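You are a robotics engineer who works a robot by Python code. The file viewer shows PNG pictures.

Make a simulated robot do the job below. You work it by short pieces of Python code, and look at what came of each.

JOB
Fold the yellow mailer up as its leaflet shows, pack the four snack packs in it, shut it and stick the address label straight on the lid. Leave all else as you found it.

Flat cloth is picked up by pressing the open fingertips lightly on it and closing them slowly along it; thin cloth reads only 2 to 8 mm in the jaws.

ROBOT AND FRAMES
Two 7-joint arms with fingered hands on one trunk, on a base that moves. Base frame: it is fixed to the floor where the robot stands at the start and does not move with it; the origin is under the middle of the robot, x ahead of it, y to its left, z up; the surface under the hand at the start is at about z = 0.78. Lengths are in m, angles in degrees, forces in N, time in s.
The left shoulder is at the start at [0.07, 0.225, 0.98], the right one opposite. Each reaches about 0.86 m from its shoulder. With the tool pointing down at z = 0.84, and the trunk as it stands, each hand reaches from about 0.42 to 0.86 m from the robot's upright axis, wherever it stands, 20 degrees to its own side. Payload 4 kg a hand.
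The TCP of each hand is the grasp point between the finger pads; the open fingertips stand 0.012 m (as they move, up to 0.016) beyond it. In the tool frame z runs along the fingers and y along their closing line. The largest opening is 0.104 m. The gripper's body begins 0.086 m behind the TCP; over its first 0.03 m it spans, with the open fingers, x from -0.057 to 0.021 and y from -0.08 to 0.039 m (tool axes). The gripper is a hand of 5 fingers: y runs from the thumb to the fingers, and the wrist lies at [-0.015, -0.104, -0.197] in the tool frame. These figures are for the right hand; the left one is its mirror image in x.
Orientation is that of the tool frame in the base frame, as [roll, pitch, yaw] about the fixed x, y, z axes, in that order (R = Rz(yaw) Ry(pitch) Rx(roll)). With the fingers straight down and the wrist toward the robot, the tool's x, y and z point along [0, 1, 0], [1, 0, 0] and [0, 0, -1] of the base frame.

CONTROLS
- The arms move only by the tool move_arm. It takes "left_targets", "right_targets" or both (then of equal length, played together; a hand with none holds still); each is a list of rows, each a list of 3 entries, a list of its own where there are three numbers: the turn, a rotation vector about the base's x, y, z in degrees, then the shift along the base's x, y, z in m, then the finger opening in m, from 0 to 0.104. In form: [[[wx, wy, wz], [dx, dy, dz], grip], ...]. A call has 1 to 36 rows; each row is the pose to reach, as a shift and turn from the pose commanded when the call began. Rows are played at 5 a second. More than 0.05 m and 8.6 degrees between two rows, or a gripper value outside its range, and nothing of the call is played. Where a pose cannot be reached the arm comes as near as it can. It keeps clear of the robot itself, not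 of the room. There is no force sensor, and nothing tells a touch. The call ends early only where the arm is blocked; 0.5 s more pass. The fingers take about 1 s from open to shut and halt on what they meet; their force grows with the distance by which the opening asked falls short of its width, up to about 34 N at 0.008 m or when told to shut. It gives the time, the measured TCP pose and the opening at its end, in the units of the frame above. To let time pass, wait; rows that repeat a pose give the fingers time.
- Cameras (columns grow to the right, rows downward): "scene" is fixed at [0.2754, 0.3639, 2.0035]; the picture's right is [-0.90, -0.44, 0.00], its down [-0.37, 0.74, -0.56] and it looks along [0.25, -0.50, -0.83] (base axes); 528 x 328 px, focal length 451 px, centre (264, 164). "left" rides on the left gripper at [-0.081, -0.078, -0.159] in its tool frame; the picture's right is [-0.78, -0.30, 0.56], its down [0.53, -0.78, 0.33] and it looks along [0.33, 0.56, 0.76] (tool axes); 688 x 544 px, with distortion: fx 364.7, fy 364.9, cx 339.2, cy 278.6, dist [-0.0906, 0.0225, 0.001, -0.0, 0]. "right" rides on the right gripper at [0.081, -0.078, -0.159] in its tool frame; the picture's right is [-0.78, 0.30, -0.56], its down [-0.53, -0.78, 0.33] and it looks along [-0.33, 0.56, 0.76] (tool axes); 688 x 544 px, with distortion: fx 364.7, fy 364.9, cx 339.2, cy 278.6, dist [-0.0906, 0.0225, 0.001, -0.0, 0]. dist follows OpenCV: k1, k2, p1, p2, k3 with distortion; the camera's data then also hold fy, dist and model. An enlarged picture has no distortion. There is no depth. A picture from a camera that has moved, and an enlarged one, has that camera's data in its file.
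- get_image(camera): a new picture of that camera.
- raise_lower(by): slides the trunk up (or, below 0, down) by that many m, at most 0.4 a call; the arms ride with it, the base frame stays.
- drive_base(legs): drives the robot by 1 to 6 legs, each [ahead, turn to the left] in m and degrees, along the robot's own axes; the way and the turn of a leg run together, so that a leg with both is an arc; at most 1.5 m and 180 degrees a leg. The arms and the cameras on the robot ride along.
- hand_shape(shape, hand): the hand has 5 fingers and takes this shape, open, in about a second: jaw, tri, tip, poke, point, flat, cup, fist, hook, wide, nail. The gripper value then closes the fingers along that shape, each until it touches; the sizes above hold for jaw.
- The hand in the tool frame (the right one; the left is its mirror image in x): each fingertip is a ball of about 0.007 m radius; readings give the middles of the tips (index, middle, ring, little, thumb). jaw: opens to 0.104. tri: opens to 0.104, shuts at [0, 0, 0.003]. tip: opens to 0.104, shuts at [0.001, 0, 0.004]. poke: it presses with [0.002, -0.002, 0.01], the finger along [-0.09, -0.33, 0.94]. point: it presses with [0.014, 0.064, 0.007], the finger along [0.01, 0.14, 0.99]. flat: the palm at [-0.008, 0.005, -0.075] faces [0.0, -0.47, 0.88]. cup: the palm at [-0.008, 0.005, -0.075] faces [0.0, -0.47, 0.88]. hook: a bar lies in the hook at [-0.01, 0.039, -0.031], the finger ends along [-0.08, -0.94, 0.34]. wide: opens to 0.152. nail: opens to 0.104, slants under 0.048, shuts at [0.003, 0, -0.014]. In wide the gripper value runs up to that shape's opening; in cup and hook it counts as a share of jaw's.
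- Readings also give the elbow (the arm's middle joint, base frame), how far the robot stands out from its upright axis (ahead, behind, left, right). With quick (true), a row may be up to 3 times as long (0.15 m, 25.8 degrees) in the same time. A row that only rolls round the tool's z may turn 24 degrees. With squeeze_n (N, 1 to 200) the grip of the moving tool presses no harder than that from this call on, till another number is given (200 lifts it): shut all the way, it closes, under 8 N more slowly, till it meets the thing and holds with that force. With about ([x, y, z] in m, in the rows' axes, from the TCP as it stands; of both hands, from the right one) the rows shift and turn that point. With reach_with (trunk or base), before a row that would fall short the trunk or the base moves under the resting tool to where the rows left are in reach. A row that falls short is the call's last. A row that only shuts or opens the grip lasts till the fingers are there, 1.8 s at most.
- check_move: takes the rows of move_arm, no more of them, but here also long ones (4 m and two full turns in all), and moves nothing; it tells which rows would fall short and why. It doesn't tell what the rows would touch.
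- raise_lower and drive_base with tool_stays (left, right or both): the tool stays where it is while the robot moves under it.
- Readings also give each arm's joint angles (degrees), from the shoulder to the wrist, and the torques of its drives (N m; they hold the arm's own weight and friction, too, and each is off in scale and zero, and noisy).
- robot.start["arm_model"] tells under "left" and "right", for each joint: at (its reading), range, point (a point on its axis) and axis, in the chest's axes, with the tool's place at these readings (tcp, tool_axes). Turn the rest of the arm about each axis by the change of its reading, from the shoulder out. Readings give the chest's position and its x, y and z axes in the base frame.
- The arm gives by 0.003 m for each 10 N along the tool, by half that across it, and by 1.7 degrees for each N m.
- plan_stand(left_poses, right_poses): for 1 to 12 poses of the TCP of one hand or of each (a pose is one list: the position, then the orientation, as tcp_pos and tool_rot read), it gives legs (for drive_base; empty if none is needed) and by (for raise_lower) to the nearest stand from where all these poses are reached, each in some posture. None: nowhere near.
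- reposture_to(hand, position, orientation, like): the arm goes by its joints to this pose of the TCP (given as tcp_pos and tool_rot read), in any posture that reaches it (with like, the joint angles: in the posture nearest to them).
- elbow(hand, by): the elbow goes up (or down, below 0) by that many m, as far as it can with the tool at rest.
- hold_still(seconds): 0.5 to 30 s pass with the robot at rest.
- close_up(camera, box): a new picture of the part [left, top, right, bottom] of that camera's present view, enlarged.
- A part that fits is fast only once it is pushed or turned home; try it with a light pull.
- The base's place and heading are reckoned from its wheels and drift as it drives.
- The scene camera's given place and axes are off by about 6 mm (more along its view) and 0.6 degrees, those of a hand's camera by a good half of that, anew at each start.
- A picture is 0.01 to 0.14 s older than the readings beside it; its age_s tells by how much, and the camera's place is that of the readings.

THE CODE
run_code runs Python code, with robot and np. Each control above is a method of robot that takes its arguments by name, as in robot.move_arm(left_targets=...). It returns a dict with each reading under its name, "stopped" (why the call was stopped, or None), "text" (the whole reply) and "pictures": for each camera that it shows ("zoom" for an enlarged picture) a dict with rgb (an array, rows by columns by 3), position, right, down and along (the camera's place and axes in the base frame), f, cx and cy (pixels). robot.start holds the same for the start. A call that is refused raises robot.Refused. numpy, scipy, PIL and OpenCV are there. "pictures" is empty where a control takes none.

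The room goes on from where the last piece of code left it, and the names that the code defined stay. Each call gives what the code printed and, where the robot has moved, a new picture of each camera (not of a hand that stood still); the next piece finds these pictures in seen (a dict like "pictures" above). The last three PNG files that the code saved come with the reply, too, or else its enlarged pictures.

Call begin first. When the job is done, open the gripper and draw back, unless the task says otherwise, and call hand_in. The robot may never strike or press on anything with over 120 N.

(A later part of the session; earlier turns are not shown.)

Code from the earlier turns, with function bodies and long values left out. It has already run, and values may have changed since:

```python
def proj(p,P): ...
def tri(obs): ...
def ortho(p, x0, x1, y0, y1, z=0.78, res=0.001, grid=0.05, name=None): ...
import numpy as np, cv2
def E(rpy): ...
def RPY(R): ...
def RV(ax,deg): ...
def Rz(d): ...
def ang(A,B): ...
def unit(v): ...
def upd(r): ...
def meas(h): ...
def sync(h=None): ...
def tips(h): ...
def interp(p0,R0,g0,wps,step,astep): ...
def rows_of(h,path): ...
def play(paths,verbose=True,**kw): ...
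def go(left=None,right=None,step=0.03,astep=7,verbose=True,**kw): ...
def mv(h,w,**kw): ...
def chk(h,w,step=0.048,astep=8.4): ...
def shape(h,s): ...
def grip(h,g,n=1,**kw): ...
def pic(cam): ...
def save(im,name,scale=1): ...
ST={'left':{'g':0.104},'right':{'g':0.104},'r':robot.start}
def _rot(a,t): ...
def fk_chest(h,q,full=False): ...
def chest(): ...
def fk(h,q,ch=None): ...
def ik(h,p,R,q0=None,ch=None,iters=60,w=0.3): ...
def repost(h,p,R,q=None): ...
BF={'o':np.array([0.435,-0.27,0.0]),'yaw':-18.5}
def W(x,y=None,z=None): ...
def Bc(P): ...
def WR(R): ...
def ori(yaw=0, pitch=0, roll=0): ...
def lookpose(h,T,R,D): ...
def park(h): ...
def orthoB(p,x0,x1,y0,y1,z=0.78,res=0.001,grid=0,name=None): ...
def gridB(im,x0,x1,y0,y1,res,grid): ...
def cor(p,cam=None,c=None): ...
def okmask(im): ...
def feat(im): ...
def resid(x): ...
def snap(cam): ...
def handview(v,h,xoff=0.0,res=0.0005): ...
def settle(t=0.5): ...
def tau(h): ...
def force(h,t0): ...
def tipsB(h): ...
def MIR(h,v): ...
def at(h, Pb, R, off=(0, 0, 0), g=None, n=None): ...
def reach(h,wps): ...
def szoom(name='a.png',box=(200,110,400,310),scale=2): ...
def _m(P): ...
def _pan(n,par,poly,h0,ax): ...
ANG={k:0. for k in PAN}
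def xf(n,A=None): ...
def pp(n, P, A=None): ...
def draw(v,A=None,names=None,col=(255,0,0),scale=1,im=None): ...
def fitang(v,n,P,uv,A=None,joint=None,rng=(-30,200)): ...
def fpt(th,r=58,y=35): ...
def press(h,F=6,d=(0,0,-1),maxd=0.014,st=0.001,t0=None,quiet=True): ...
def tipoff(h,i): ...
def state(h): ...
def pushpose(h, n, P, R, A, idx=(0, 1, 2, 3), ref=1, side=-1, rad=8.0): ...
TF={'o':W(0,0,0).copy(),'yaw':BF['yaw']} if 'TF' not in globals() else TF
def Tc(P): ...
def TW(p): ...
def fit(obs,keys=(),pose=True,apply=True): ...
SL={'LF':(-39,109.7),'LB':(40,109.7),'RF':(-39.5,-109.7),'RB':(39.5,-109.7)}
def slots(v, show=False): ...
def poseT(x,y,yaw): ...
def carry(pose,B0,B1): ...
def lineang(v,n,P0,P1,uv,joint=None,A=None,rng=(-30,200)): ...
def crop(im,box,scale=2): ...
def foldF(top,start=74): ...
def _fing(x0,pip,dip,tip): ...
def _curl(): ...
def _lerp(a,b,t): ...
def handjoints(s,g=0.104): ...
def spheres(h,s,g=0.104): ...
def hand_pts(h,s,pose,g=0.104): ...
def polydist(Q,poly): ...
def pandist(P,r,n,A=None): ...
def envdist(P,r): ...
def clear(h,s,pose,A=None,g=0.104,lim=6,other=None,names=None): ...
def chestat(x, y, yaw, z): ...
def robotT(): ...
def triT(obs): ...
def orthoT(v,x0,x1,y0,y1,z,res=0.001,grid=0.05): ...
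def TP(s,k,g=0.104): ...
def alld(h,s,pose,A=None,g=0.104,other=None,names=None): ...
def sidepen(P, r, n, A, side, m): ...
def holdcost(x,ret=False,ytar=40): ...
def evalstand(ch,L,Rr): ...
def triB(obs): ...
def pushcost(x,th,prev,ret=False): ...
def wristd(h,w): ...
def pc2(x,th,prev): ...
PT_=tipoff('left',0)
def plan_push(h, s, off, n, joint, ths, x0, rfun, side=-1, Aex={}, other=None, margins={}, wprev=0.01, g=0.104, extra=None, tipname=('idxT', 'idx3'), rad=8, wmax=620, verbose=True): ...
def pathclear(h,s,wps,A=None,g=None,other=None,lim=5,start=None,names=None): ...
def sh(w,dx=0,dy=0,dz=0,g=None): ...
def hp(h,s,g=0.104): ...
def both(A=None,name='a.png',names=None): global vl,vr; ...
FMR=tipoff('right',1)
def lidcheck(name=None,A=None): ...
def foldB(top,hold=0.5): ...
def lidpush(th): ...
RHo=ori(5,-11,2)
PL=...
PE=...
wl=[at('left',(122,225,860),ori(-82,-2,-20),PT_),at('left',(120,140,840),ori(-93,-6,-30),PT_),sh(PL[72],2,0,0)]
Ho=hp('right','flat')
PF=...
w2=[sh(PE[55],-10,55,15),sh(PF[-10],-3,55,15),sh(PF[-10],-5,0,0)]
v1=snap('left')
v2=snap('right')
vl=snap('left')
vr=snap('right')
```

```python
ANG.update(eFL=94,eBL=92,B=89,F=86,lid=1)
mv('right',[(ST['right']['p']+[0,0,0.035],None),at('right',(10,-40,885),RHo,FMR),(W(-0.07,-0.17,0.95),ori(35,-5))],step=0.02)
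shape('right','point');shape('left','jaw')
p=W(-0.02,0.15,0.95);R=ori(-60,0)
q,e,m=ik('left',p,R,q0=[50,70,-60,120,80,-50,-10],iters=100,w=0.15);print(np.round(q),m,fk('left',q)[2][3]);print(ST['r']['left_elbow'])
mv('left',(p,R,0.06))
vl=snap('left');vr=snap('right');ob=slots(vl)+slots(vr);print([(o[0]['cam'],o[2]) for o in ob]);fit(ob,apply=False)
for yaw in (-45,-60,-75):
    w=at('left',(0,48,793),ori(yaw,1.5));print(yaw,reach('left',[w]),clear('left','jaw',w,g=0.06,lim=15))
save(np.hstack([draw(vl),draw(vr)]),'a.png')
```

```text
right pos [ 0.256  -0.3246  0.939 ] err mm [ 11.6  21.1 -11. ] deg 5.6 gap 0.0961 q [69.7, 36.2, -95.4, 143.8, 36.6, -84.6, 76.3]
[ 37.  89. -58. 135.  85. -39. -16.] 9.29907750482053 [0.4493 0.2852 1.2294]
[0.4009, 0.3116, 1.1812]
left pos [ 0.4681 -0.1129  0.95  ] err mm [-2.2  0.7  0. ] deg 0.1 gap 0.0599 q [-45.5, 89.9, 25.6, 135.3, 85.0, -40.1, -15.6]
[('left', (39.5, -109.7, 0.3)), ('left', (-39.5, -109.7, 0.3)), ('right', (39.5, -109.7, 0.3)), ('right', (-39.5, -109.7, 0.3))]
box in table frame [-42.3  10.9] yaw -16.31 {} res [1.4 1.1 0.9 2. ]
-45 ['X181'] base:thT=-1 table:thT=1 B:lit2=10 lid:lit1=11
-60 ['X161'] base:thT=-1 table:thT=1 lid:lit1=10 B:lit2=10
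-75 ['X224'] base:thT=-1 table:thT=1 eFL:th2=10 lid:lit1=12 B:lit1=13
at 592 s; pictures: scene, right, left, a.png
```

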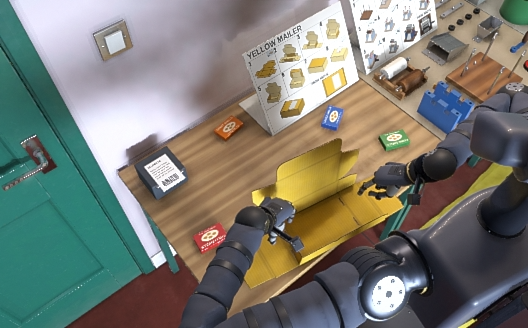

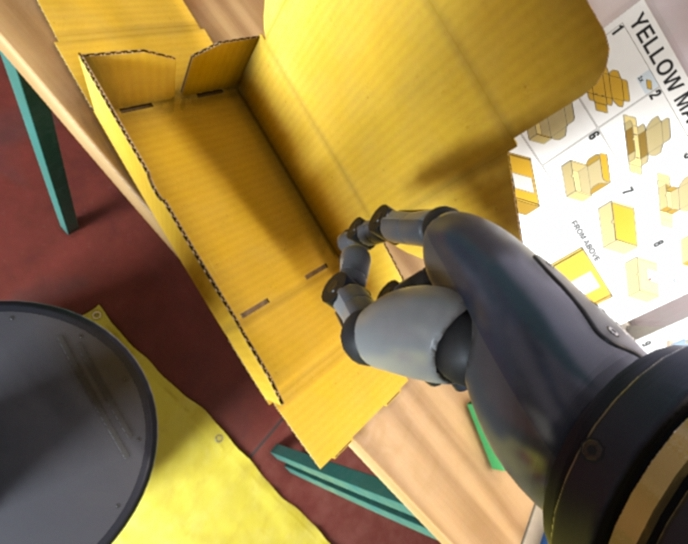

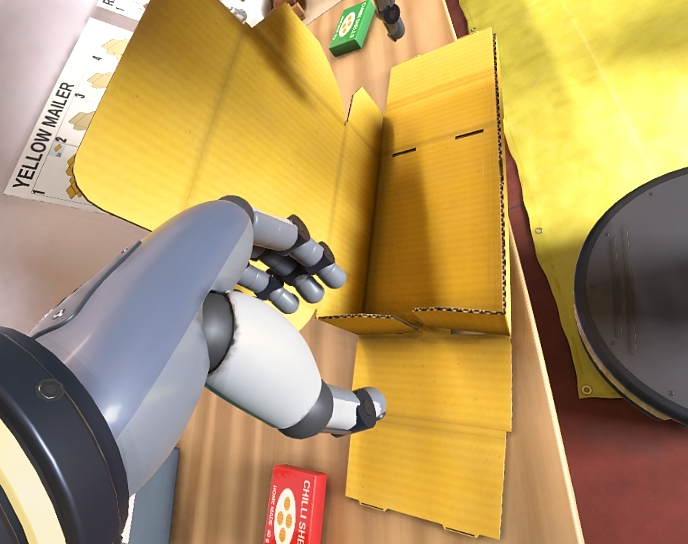

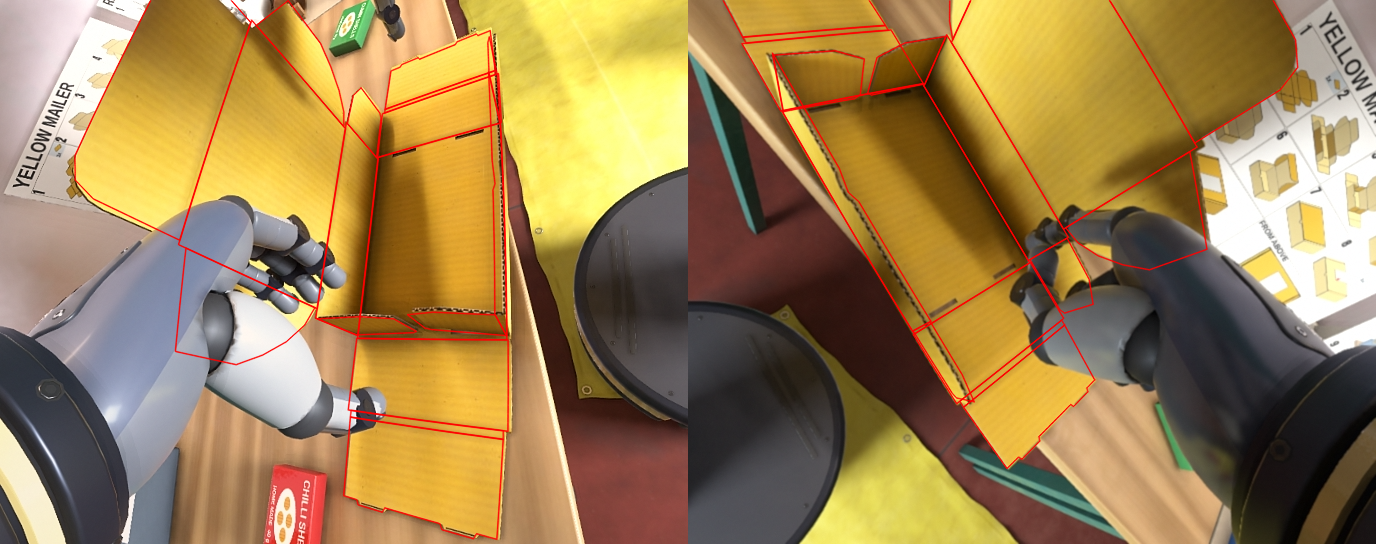

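```python
lib14=r'''
def ik2(h,p,R,q0=None,ch=None):
    best=None
    for s in ([q0] if q0 is not None else [])+[[55,40,-60,100,70,-60,0],[20,45,-30,80,120,-70,-90],[50,10,-90,100,20,-90,80]]:
        q,e,m=ik(h,p,R,q0=s,ch=ch,iters=50,w=0.05)
        if best is None or (e>0.003,-m if e<=0.003 else e)<(best[1]>0.003,-best[2] if best[1]<=0.003 else best[1]): best=(q,e,m)
        if e<0.003 and m>15: break
    return best
def reach(h,wps):
    q=ST['r'][h+'_joint angles'];out=[]
    for w in wps:
        q,e,m=ik2(h,w[0],w[1],q0=q);out.append('%.0f'%m if e<0.003 else 'X%.0f'%(e*1000))
    return out
def safe(h,wps,**kw):
    t=chk(h,wps)
    if 'fall short' in t: print('NOT PLAYED',t[:330]);return False
    return mv(h,wps,**kw)
def robotB():
    x,y,hd=ST['r']['robot x, y, heading'];return np.round(Bc([x,y,0])[:2]*1000),round(hd-BF['yaw'],1)
'''
open('lib14.py','w').write(lib14);exec(lib14)
fit(ob)
settle();sync();mv('right',(None,None))
r=upd(robot.drive_base(legs=[[-0.07,0]]));settle(1);sync();print(robotB())
p=W(-0.03,0.14,0.95);R=ori(-55,0)
q,e,m=ik('left',p,R,q0=[55,50,-65,110,80,-50,-10],iters=100,w=0.1);print(np.round(q),m)
repost('left',p,R,q)
mv('right',(W(-0.04,-0.17,0.95),ori(45,-3)))
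vl=snap('left');vr=snap('right');ob=slots(vl)+slots(vr);print([(o[0]['cam'],o[2]) for o in ob]);fit(ob)
```

```text
box in table frame [-42.3  10.9] yaw -16.31 {} res [1.4 1.1 0.9 2. ]
right pos [ 0.256  -0.3246  0.9388] err mm [0.1 0.  0. ] deg 0.0 gap 0.0002 q [69.9, 36.1, -95.0, 143.9, 37.1, -84.9, 76.4]
(array([-449.,  -83.]), np.float64(-2.9))
[ 45.  79. -60. 127.  80. -47.  -7.] 16.588787361510313
left None [ 0.4541 -0.1153  0.9496] err [-0.   0.4 -0.4] 0.3 [41.1, 78.5, -55.0, 127.5, 79.1, -47.9, -6.8] [0.4207, 0.2929, 1.1788]
right pos [ 0.2678 -0.3639  0.9494] err mm [ 0.3 -0.5 -0.6] deg 0.2 gap 0.0002 q [77.4, 46.5, -93.1, 128.3, 53.8, -58.8, 41.5]
[('left', (39.5, -109.7, 0.3)), ('left', (-39, 109.7, 0.3)), ('left', (-39.5, -109.7, 0.3)), ('right', (39.5, -109.7, 0.3)), ('right', (-39.5, -109.7, 0.3))]
box in table frame [-33.5   5.4] yaw -21.48 {} res [ 3.7 17.2  1.3  6.3  1. ]
at 601 s; pictures: scene, right, left
```

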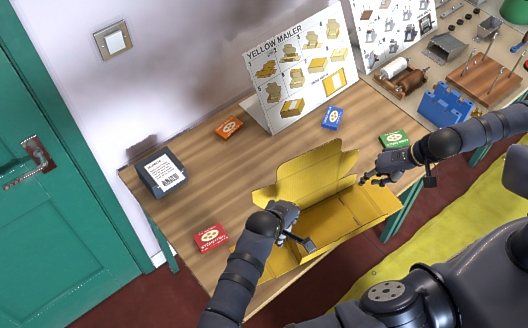

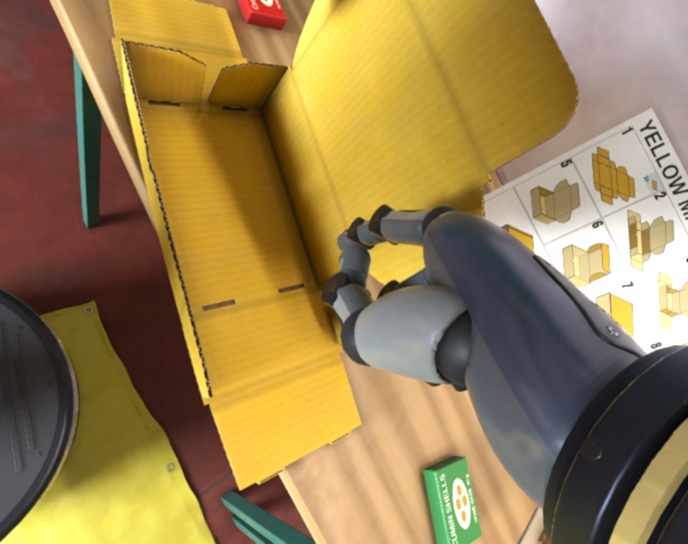

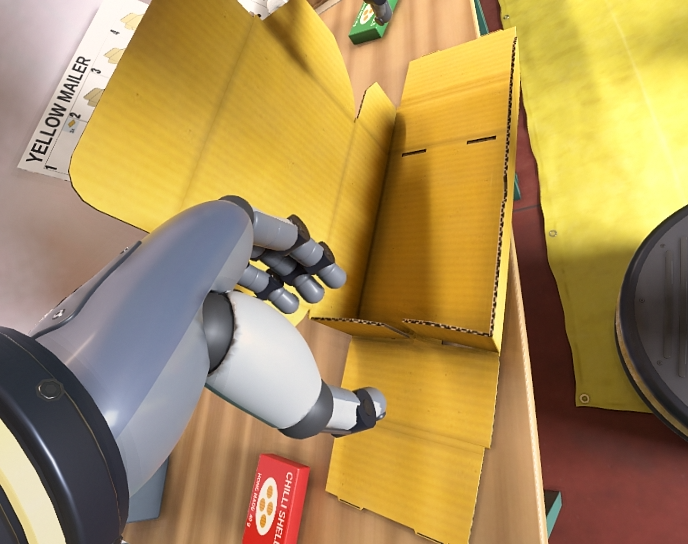

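```python
lib15=r'''
import io,contextlib,itertools
def resids(obs): return np.array([np.linalg.norm(proj(v,W(pp(n,(P[0],P[1],P[2] if len(P)>2 else 1.0))/1000))-np.array(uv)) for v,n,P,uv in obs])
def register(obs,tol=3.0):
    b0=dict(BF);obs=list(obs)
    for k in range(len(obs),1,-1):
        best=None
        for sub in itertools.islice(itertools.combinations(range(len(obs)),k),60):
            BF.update(b0);o=[obs[i] for i in sub]
            with contextlib.redirect_stdout(io.StringIO()): fit(o)
            e=resids(o).max()
            if best is None or e<best[0]: best=(e,dict(BF))
        if best[0]<tol:
            BF.update(best[1]);print('registered',k,'of',len(obs),np.round(Tc(BF['o'])[:2]*1000,1),round(BF['yaw']-TF['yaw'],2),'max res',round(best[0],1));return True
    BF.update(b0);print('NOT registered',len(obs));return False
'''
open('lib15.py','w').write(lib15);exec(lib15)
BF.update(poseT(-42.3,10.9,-16.3));register(ob)
RHl=ori(-62,1.5)
w=[at('left',(-10,60,900),RHl,g=0.06),at('left',(-6,48,870),RHl),at('left',(-6,48,799),RHl)]
print(pathclear('left','jaw',w))
safe('left',w,step=0.02);press('left',16,st=0.002,maxd=0.02);tL=ST['left']['t0'];state('left')
Ho=hp('left','jaw',0.06);PTR=tipoff('right',0);print(PTR)
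PE=plan_push('right','point',PTR,'eBR','eBR',(-10,15,35,55,75,95,112,127),(112,-168,88,25,15),lambda th:(112,-166),other=Ho,margins={'dR':8,'B':6,'eFR':10})
```

```text
registered 4 of 5 [-41.6  11. ] -16.64 max res 1.3
base:thT=5@27/27
left pos [ 0.4225 -0.2055  0.8004] err mm [ 0.8 -0.5  1.4] deg 0.3 gap 0.0597 q [35.7, 53.9, -66.8, 108.4, 61.8, -40.4, -11.9]
press left moved 12.0 F [-5.7  2.  16. ] tips z [791.1 790.9 795.2 806.8 791.7]
left tcp [ -6.8  45.8 794.7] cmd [ -6.  48. 787.] gap 0.0603 tips [[4.9, 10.4, 791.1], [19.7, 18.5, 790.9], [34.7, 25.0, 795.2], [49.2, 30.1, 806.8], [-24.4, 79.7, 791.7]]
[ 0.0136  0.062  -0.0005]
-10 [ 112. -166.   82.   12.   21.] 4.4 35 eBR:idxT=0
15 [ 112. -166.   83.   14.   20.] 0.4 40 eBR:idxT=-1
35 [ 112. -166.   83.   16.   19.] 0.5 42 eBR:idxT=-1
55 [ 112. -166.   83.   18.   18.] 0.9 41 eBR:idxT=-2
75 [ 112. -166.   83.   20.   18.] 1.3 41 eBR:idxT=-2
95 [ 112. -166.   85.   21.   17.] 1.1 41 eBR:idxT=-2
112 [ 112. -166.   84.   27.   15.] 1.0 40 eBR:idxT=-2
127 [ 112. -166.   82.   32.   12.] 0.9 39 eBR:idxT=-1
at 610 s; pictures: scene, left
```

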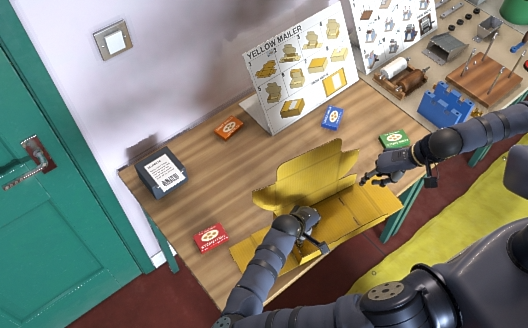

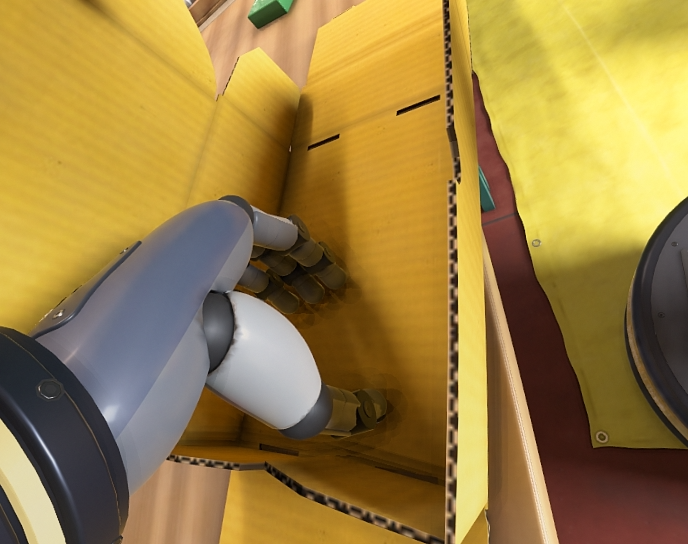

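```python
w2=[at('right',(20,-250,880),ori(65,8,10),PTR),sh(PE[-10],4,-55,15),sh(PE[-10],5,0,0)]
print(pathclear('right','point',w2,other=Ho))
if safe('right',w2,step=0.02,astep=5):
    mv('right',[PE[t] for t in (-10,15,35,55,75,95,112,127)]+[PE[127]]*4,step=0.008,astep=4);v1=snap('left')
    mv('right',[PE[t] for t in (112,95,75,55)]+[sh(PE[55],-10,-55,15)],step=0.012,astep=4)
    vl=snap('left');ANG['eBR']=92
    save(np.hstack([draw(v1,{'eBR':127}),draw(vl)]),'a.png')
    PF=plan_push('right','point',PTR,'eFR','eFR',(-10,15,35,55,75,95,112,127),(-112,-168,70,35,-15),lambda th:(-112,-166),other=Ho,margins={'dR':8,'F':6,'eBR':8})
    w2=[sh(PF[-10],-3,-55,15),sh(PF[-10],-5,0,0)]
    print(pathclear('right','point',w2,other=Ho));print(chk('right',w2+[PF[55],PF[127]])[:200])
```

```text
clear
right pos [ 0.351  -0.4885  0.8011] err mm [ 0.4  0.2 -1. ] deg 0.5 gap 0.0002 q [61.3, 18.6, -82.2, 31.9, 131.7, -76.4, -84.1]
right pos [ 0.3445 -0.383   0.7855] err mm [-0.6 -1.8 -0.5] deg 0.4 gap 0.0002 q [45.7, 28.7, -74.5, 61.0, 139.7, -56.4, -95.7]
right pos [ 0.2696 -0.4806  0.8119] err mm [-1.3 -0.4 -0.5] deg 0.4 gap 0.0002 q [55.9, 39.9, -82.1, 63.2, 135.9, -66.8, -84.6]
-10 [-112. -166.   67.   36.  -20.] 0.4 33 eFR:idxT=-0
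15 [-112. -166.   68.   36.  -19.] 0.1 35 eFR:idxT=-1
35 [-112. -166.   69.   36.  -18.] 0.3 38 eFR:idxT=-2
55 [-112. -166.   70.   36.  -17.] 0.8 41 eFR:idxT=-2
75 [-112. -166.   70.   37.  -17.] 1.0 42 eFR:idxT=-2
95 [-112. -166.   70.   38.  -17.] 0.8 43 eFR:idxT=-2
112 [-112. -166.   70.   39.  -14.] 0.5 44 eFR:idxT=-2
127 [-112. -166.   74.   42.   -9.] 0.9 40 eFR:idxT=-1
clear
every row is in reach
right fingertips at the last pose, as now bent (base frame): [[0.323, -0.3, 0.823], [0.259, -0.368, 0.822], [0.263, -0.384, 0.826], [0.267, -0.396, 0.83], [0.286, -0.319, 0.821]]
at 625 s; pictures: scene, right, a.png
```

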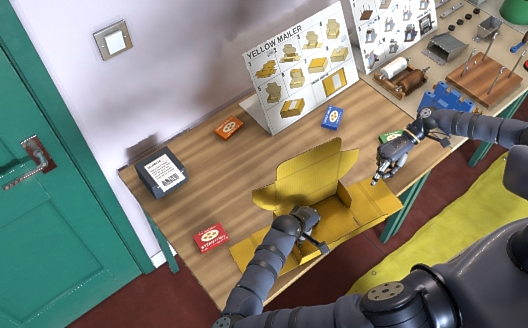

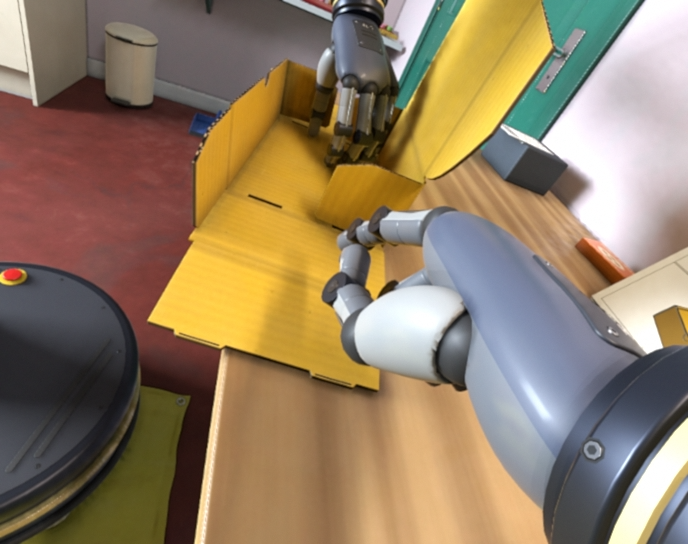

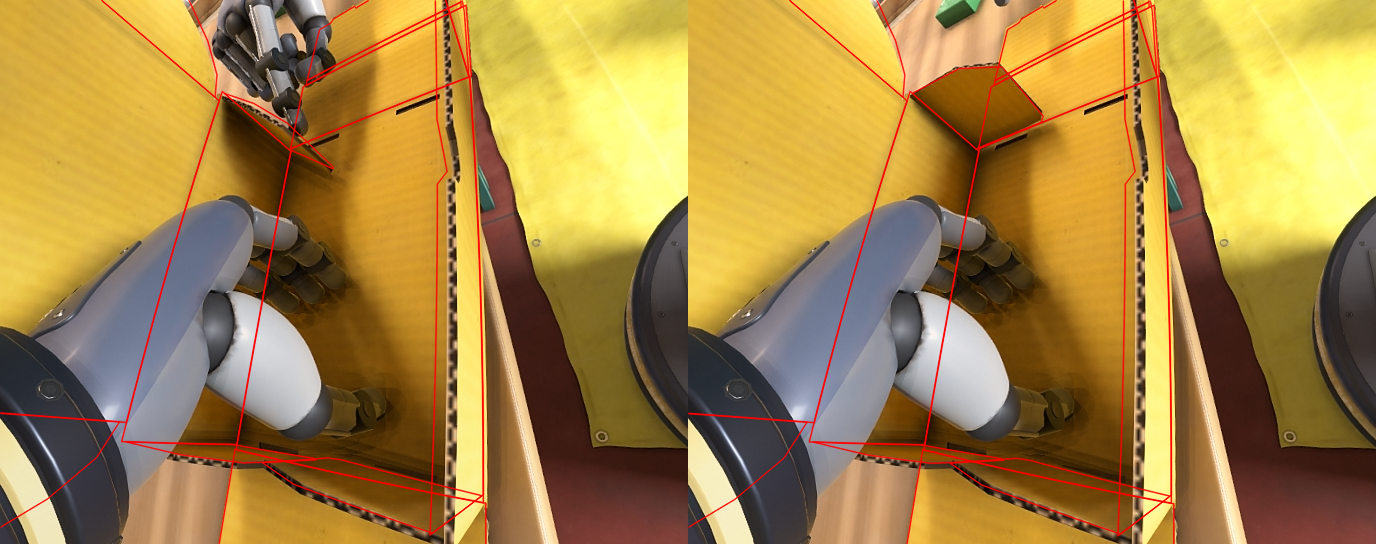

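```python
print(lineang(vl,'F',(-146.5,-113),(-146.5,113),(452,300),rng=(50,130)),lineang(vl,'F',(-146.5,-113),(-146.5,113),(450,100),rng=(50,130)))
ANG['F']=83
mv('right',w2,step=0.02,astep=5)
mv('right',[PF[t] for t in (-10,15,35,55,75,95,112,127)]+[PF[127]]*4,step=0.008,astep=4)
mv('right',[PF[t] for t in (112,95,75,55,35)],step=0.012,astep=4);ANG['eFR']=92
PN=plan_push('right','point',PTR,'F','F',(72,82,90),(-130,-85,55,35,-15),lambda th:(-130,-85),other=Ho,margins={'eFR':3})
w3=[sh(PF[35],-25,10,5),sh(PN[72],-5,0,0)];print(pathclear('right','point',w3,other=Ho))
if safe('right',w3,step=0.015):
    mv('right',[PN[72],PN[82],PN[90],PN[90],PN[82],PN[72],sh(PN[72],-10,-10,0)],step=0.006)
both()
```

```text
(82.5, 1.0) (82.0, 1.3)
right pos [ 0.1848 -0.3632  0.7841] err mm [-0.2 -1.2 -1.3] deg 0.1 gap 0.0002 q [-19.7, 45.6, -29.9, 111.0, 135.2, -15.5, -130.1]
right pos [ 0.2947 -0.3416  0.7831] err mm [ 0.1 -0.3  0. ] deg 0.2 gap 0.0002 q [10.7, 37.7, -49.4, 92.2, 134.7, -28.1, -114.5]
right pos [ 0.2239 -0.3868  0.7872] err mm [-1.7  0.9 -0.8] deg 0.3 gap 0.0002 q [-6.1, 46.8, -37.5, 105.1, 133.9, -17.9, -121.6]
72 [-130.  -85.   53.   39.  -19.] 0.6 28 F:idxT=-1
82 [-130.  -85.   54.   38.  -19.] 0.1 27 F:idxT=-1
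90 [-130.  -85.   54.   38.  -18.] 0.0 27 F:idxT=-1
F:idxT=2@9/15 eFR:idxT=2@9/15
right pos [ 0.2182 -0.2846  0.7964] err mm [-2.  -0.6 -0.3] deg 0.3 gap 0.0002 q [-27.9, 26.9, -32.9, 115.9, 120.0, 0.6, -130.3]
right pos [ 0.2097 -0.2882  0.7963] err mm [-0.6  1.1 -0.4] deg 0.3 gap 0.0959 q [-30.0, 26.8, -30.3, 116.3, 121.2, -2.2, -131.8]
at 642 s; pictures: scene, right, a.png
```

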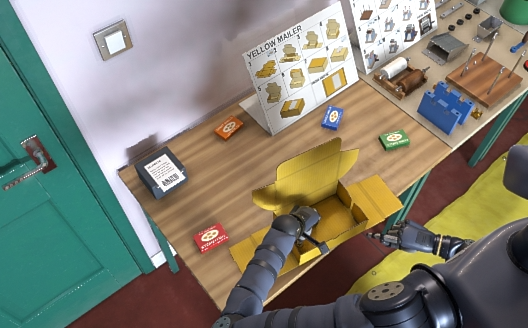

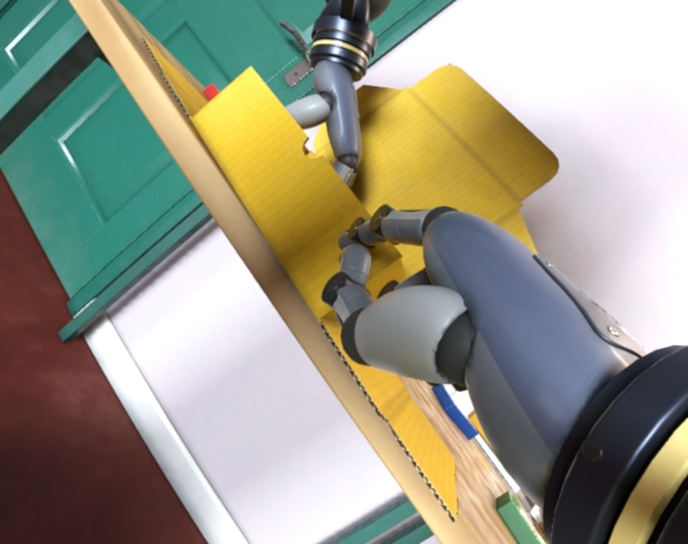

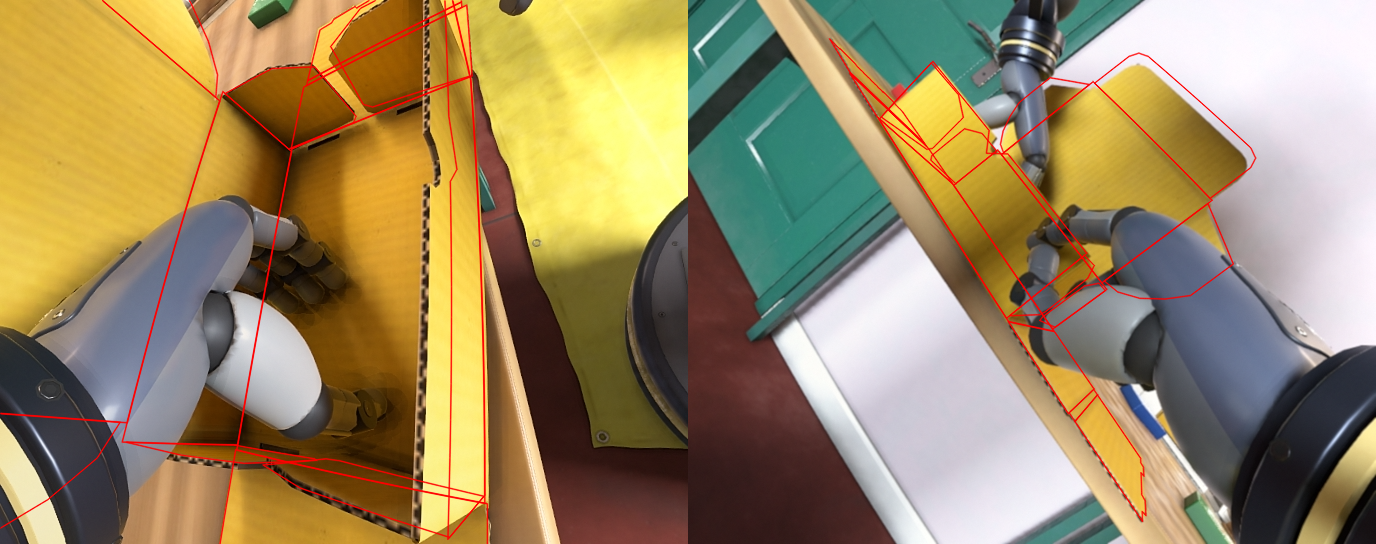

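```python
ANG.update(F=90)
safe('right',[sh(PN[72],-25,-30,0),at('right',(-120,-270,850),ori(55,15,-10),PTR)],step=0.02)
shape('right','flat');settle(1);FMR=tipoff('right',1);print(FMR)
Ho=hp('left','jaw',0.06)
SEQ=[(-6,0),(12,8),(30,16),(50,22),(70,26),(90,30),(90,50),(90,70),(90,90),(90,110),(90,130),(90,145),(90,160),(90,170),(90,180)]
def sideA(i,s='R'): a,p=SEQ[i];return {'S'+s:a,'T'+s:p/2,'I'+s:p/2}
def spt(i): return (np.interp(i,[0,1,4],[-56,-50,-5]),-np.interp(i,[0,2,8,14],[252,248,243,251]))
def sext(x,w,i):
    pt=np.interp(i,[0,4,5,8,10,12,14],[12,10,5,-15,-38,-60,-76]);yw=np.interp(i,[0,1,4,8],[50,52,75,88])
    return 0.02*(x[3]-pt)**2+0.02*(x[2]-yw)**2+0.01*x[4]**2
TIPN=('midT','mid3','idxT','idx3','ringT','ring3')
PS=plan_push('right','flat',FMR,'IR',None,range(len(SEQ)),(-56,-252,50,12,0),spt,Aex=sideA,other=Ho,margins={'IR':1,'TR':2,'SR':2,'base':4,'hand':15,'dR':8,'F':6,'B':6},extra=sext,wprev=0.002,tipname=TIPN)
```

```text
right pos [ 0.0892 -0.4306  0.8361] err mm [-2.7 -0.   0.3] deg 0.1 gap 0.0959 q [-3.1, 84.7, -52.4, 130.7, 154.1, 9.2, -116.9]
[-0.0105  0.1063 -0.0199]
0 [ -56. -262.   53.   25.    7.] 17.2 37 IR:mid3=-3
1 [ -50. -256.   56.   23.    8.] 7.3 28 IR:mid3=-2
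2 [ -35. -248.   62.   13.   -2.] 1.1 26 IR:idxT=-1
3 [ -20. -247.   66.   11.   -0.] 0.6 25 IR:idxT=-0
4 [  -5. -246.   72.   10.   -0.] 1.2 28 IR:midT=0
5 [  -5. -246.   75.    6.    0.] 1.6 28 IR:midT=0
6 [  -5. -245.   78.    0.   -0.] 2.2 30 IR:midT=0
7 [  -5. -244.   81.   -6.   -0.] 3.0 33 IR:midT=0
8 [  -5. -243.   84.  -12.   -0.] 4.0 37 IR:midT=0
9 [  -5. -244.   85.  -22.    0.] 5.5 37 IR:midT=0
10 [  -5. -246.   84.  -33.    0.] 7.4 30 IR:midT=0
11 [  -5. -247.   85.  -42.    0.] 9.6 25 IR:ringT=-0
12 [  -5. -248.   85.  -53.   -0.] 12.3 19 IR:ringT=-1
13 [  -5. -250.   86.  -61.   -1.] 14.5 15 IR:ringT=-1
14 [  -5. -252.   86.  -75.   -2.] 18.4 8 IR:midT=-0 eFR:midT=1 eBR:ringT=2 SR:midT=6
at 647 s; pictures: scene, right
```

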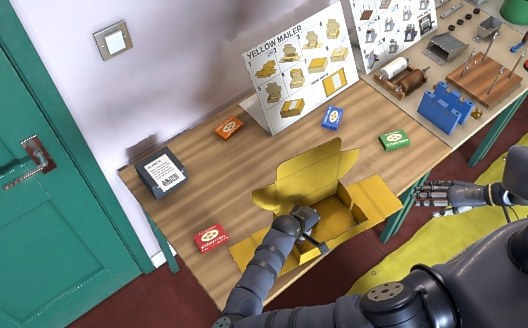

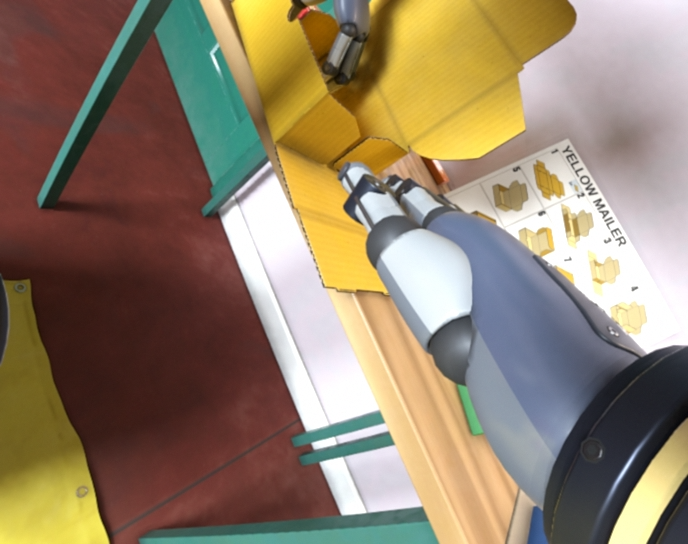

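```python
R0=ori(48,21,3)
w=[at('right',(-100,-285,800),R0,FMR),at('right',(-88,-272,762),R0,FMR),at('right',(-57,-243,764),R0,FMR)]
w1=[at('right',pp('IR',(-52,-245,-9),sideA(1)),ori(53,20,4),FMR)]+[PS[i] for i in (2,3,4,5)]
print(pathclear('right','flat',w,other=Ho));print(chk('right',w+w1)[:200])
if safe('right',w,step=0.015):
    settle();tR=tau('right')
    mv('right',w1[:2],step=0.006);settle();print(np.round(force('right',tR),1));v1=snap('left')
    mv('right',w1[2:],step=0.007);settle();print(np.round(force('right',tR),1),np.round(force('left',tL),1))
    vl=snap('left');vr=snap('right');save(np.hstack([draw(vl,sideA(5)),draw(vr,sideA(5))]),'a.png')
```

```text
IR:mid2=-1@25/25
every row is in reach
right fingertips at the last pose, as now bent (base frame): [[0.316, -0.312, 0.912], [0.338, -0.322, 0.908], [0.346, -0.345, 0.912], [0.34, -0.378, 0.918], [0.265, -0.317, 0.93]
right pos [ 0.1179 -0.4207  0.7053] err mm [-0.7  0.3 -2.6] deg 0.2 gap 0.0 q [-13.4, 55.1, -37.1, 101.1, 125.7, -14.5, -95.4]
right pos [ 0.1454 -0.4451  0.8092] err mm [-0.8  2.1 -1.3] deg 0.4 gap 0.0958 q [22.1, 72.5, -65.0, 116.2, 92.6, -16.8, -49.9]
[-3.2  3.  -5.6]
right pos [ 0.2515 -0.3798  0.8788] err mm [-1.1  1.5  1. ] deg 0.5 gap 0.0 q [44.1, 51.4, -66.9, 115.6, 76.8, -48.2, -25.8]
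[-7.7 -7.7 -6.1] [-3.3  2.4 14.1]
at 663 s; pictures: scene, right, a.png
```

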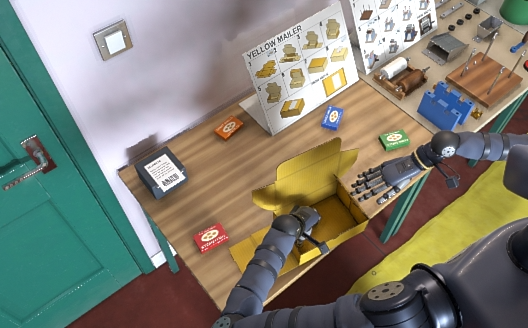

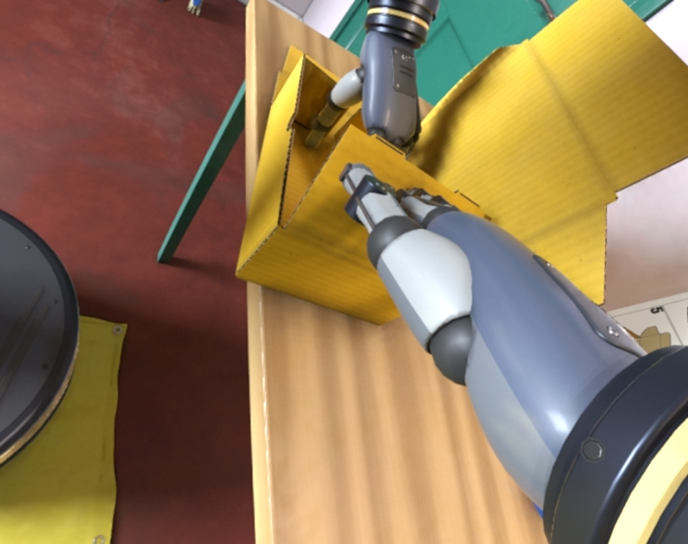

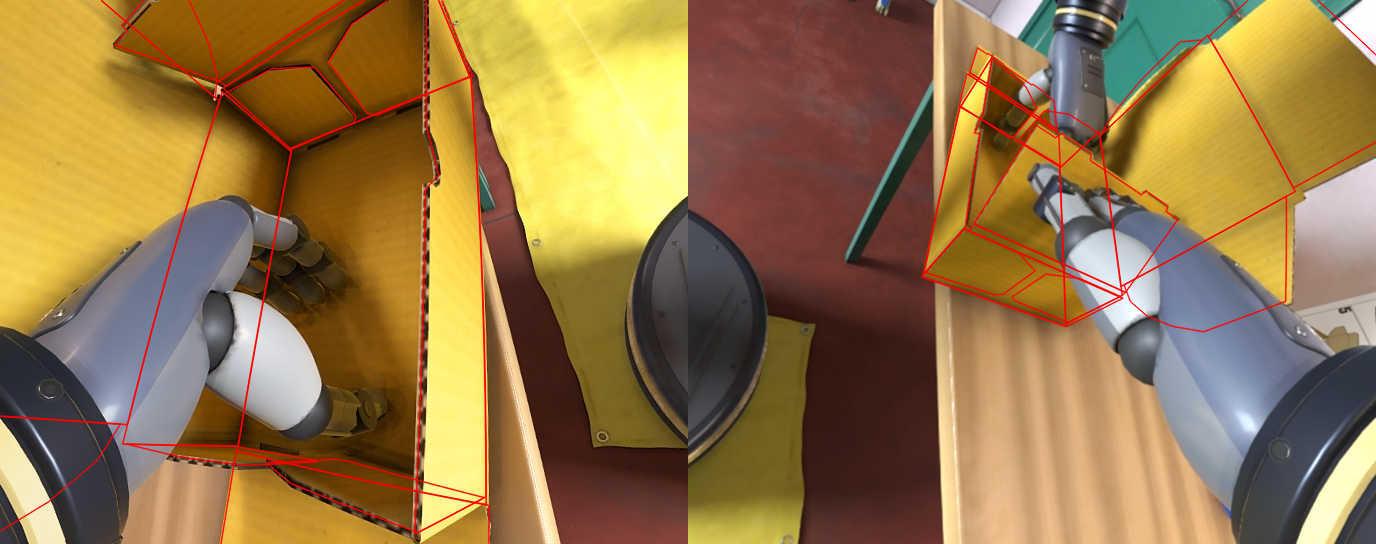

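```python
print(chk('right',[PS[i] for i in range(6,15)])[:300])
mv('right',[PS[i] for i in (6,7,8)],step=0.006,astep=3);settle();print(np.round(force('left',tL),1));v1=snap('left')
mv('right',[PS[i] for i in (9,10)],step=0.006,astep=3);settle();print(np.round(force('left',tL),1))
vl=snap('left');save(np.hstack([draw(v1,sideA(8),['SR','TR','IR','base']),draw(vl,sideA(10),['SR','TR','IR','base'])]),'a.png')
```

```text
every row is in reach
right fingertips at the last pose, as now bent (base frame): [[0.316, -0.316, 0.812], [0.337, -0.325, 0.798], [0.354, -0.339, 0.808], [0.373, -0.351, 0.835], [0.304, -0.285, 0.854]]
right pos [ 0.2782 -0.3695  0.8708] err mm [-0.3  1.6  0.4] deg 0.5 gap 0.0 q [55.2, 36.5, -73.8, 107.5, 71.5, -68.8, -22.2]
[-4.   1.8 15.1]
right pos [ 0.2814 -0.3661  0.8736] err mm [-0.8  1.5  1.3] deg 0.6 gap 0.0 q [62.7, 23.8, -81.2, 100.7, 66.4, -87.0, -12.2]
[-3.5  2.  13.2]
at 669 s; pictures: scene, right, a.png
```

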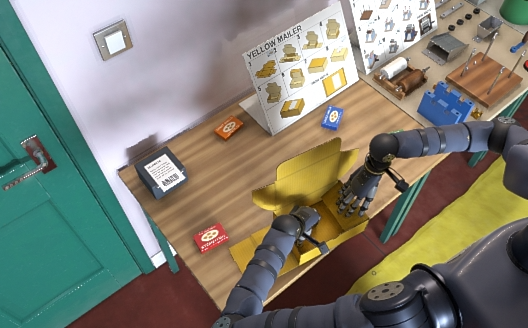

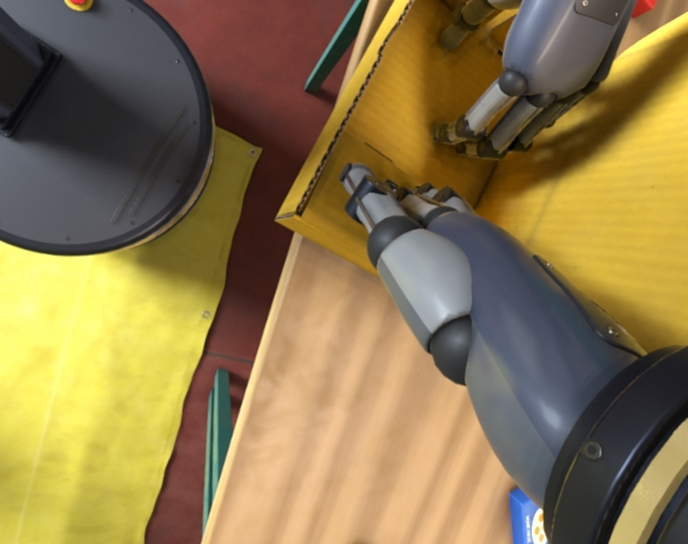

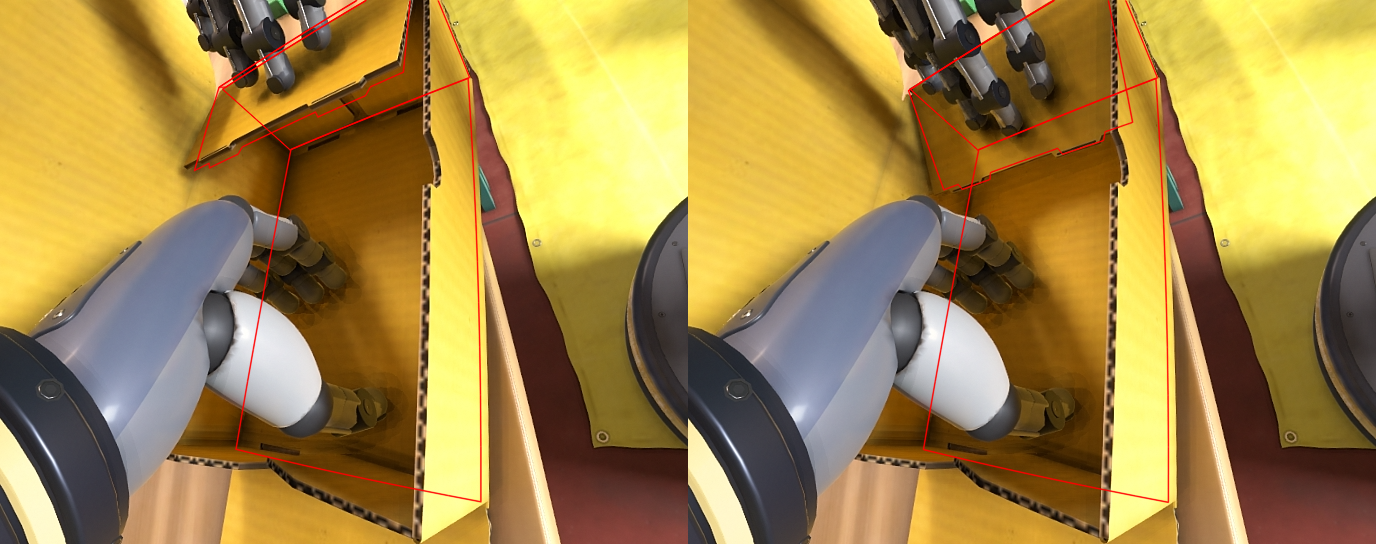

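```python
mv('left',(ST['left']['p']+[0,0,-0.003],None),verbose=False);settle();print(np.round(force('left',tL),1))
ims=[]
for i in (11,12,13,14):
    mv('right',PS[i],step=0.004,astep=3);settle();F=force('left',tL);print(i,np.round(F,1),tipsB('right')[:3].tolist())
    z=cor(dict(robot.close_up(camera='left',box=[210,10,480,220])['pictures']['zoom']),'left');ims.append(draw(z,sideA(i),['IR','base']))
    if abs(F[1]-2)>9: break
while len(ims)<4: ims.append(ims[0]*0)
save(np.vstack([np.hstack(ims[:2]),np.hstack(ims[2:])]),'a.png')
```

```text
[-6.1  2.4 19.9]
right pos [ 0.284  -0.3643  0.8786] err mm [0.3 2.9 1.8] deg 0.6 gap 0.0 q [66.5, 17.3, -85.7, 95.7, 66.7, -94.2, -9.5]
11 [-7.2  3.  20.9] [[-29.4, -78.1, 831.3], [-5.3, -71.8, 821.6], [15.1, -76.0, 830.1]]
right pos [ 0.2865 -0.3651  0.8847] err mm [0.7 1.8 2.6] deg 0.5 gap 0.0 q [68.5, 10.5, -89.4, 89.2, 66.6, -101.7, -8.6]
12 [-6.3  2.1 19.2] [[-28.9, -85.4, 822.9], [-5.6, -82.0, 812.8], [15.6, -84.7, 821.0]]
right pos [ 0.2901 -0.3631  0.8895] err mm [1.1 3.4 2.5] deg 1.2 gap 0.0 q [72.0, 5.2, -95.3, 84.5, 68.6, -104.2, -8.3]
13 [-6.5  3.  20.5] [[-29.0, -86.7, 818.3], [-6.0, -85.4, 807.5], [16.0, -88.8, 817.0]]
right pos [ 0.301  -0.3497  0.8999] err mm [2.5 7.7 3.3] deg 2.7 gap 0.0961 q [73.2, -5.6, -101.0, 71.8, 70.3, -111.0, -10.2]
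14 [-4.7  0.6 17.5] [[-30.1, -86.7, 815.6], [-5.6, -88.3, 804.5], [15.5, -89.5, 814.4]]
at 678 s; pictures: scene, right, a.png
```

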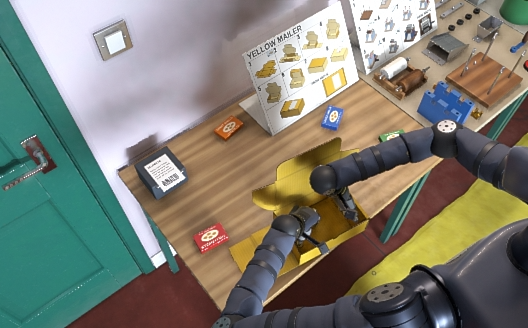

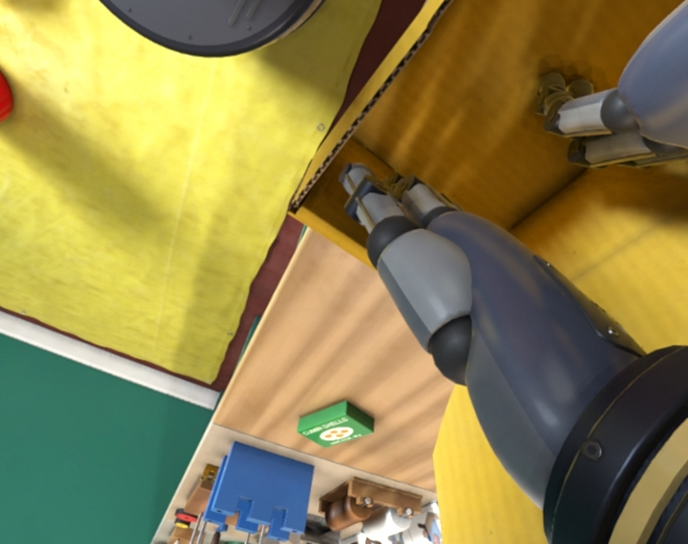

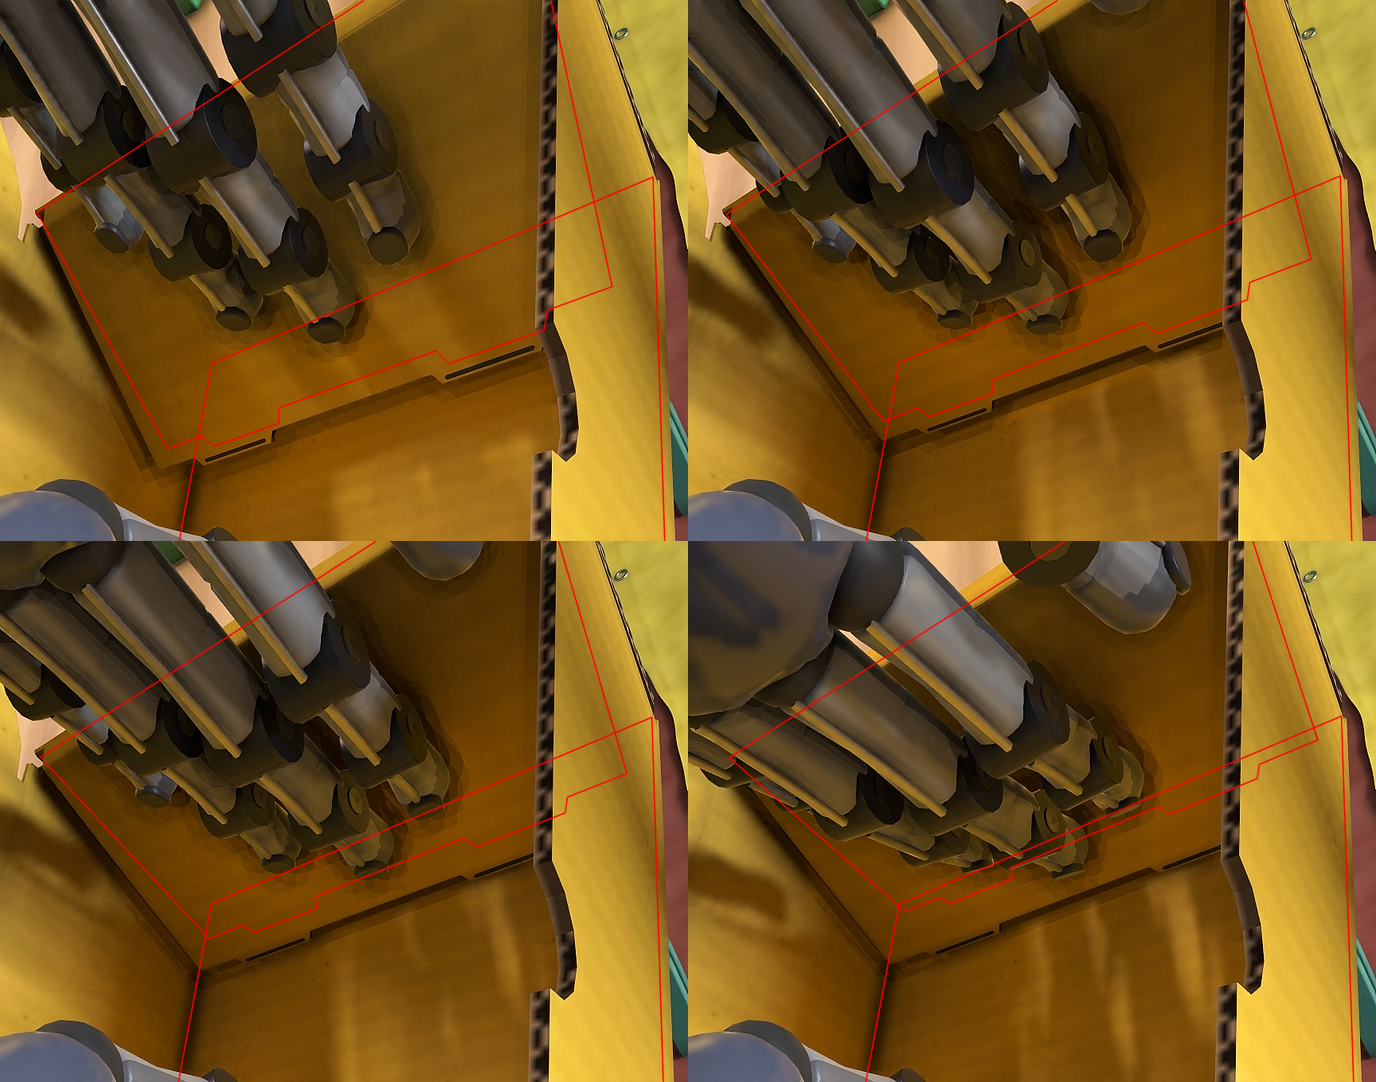

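```python
def bright(im,g=0.6):
    f=im.astype(np.float32)/255;lo,hi=np.percentile(f.mean(2),[1,99]);return (np.clip((f-lo*0.7)/(hi*1.3-lo*0.7),0,1)**g*255).astype(np.uint8)
def cz(cam,box): return cor(dict(robot.close_up(camera=cam,box=[int(b) for b in box])['pictures']['zoom']),cam)
z1=cz('left',[270,130,370,210]);z2=cz('left',[200,60,280,124]);z3=cz('right',[260,160,400,272]);z4=cz('scene',[325,195,385,232])
save(np.vstack([np.hstack([cv2.resize(bright(z['rgb'],0.8),(688,544)) for z in zz]) for zz in ((z1,z2),(z3,z4))]),'a.png')
vl=snap('left');print(fitang(vl,'IR',(68.5,-267,0),(287,179),A={'SR':90,'TR':90},rng=(40,100)))
print(ST['r']['right_joint torques'],ST['r']['right_fingertips'])
```

```text
(66.0, 5.8)
[16.81, 4.87, 2.12, -0.46, -0.82, -3.19, 0.11] [[0.0124, 0.0963, -0.0247], [-0.0111, 0.1075, -0.02], [-0.0333, 0.0974, -0.0232], [-0.0542, 0.073, -0.0339], [0.0396, 0.056, -0.047]]
at 678 s; pictures: scene, a.png
```

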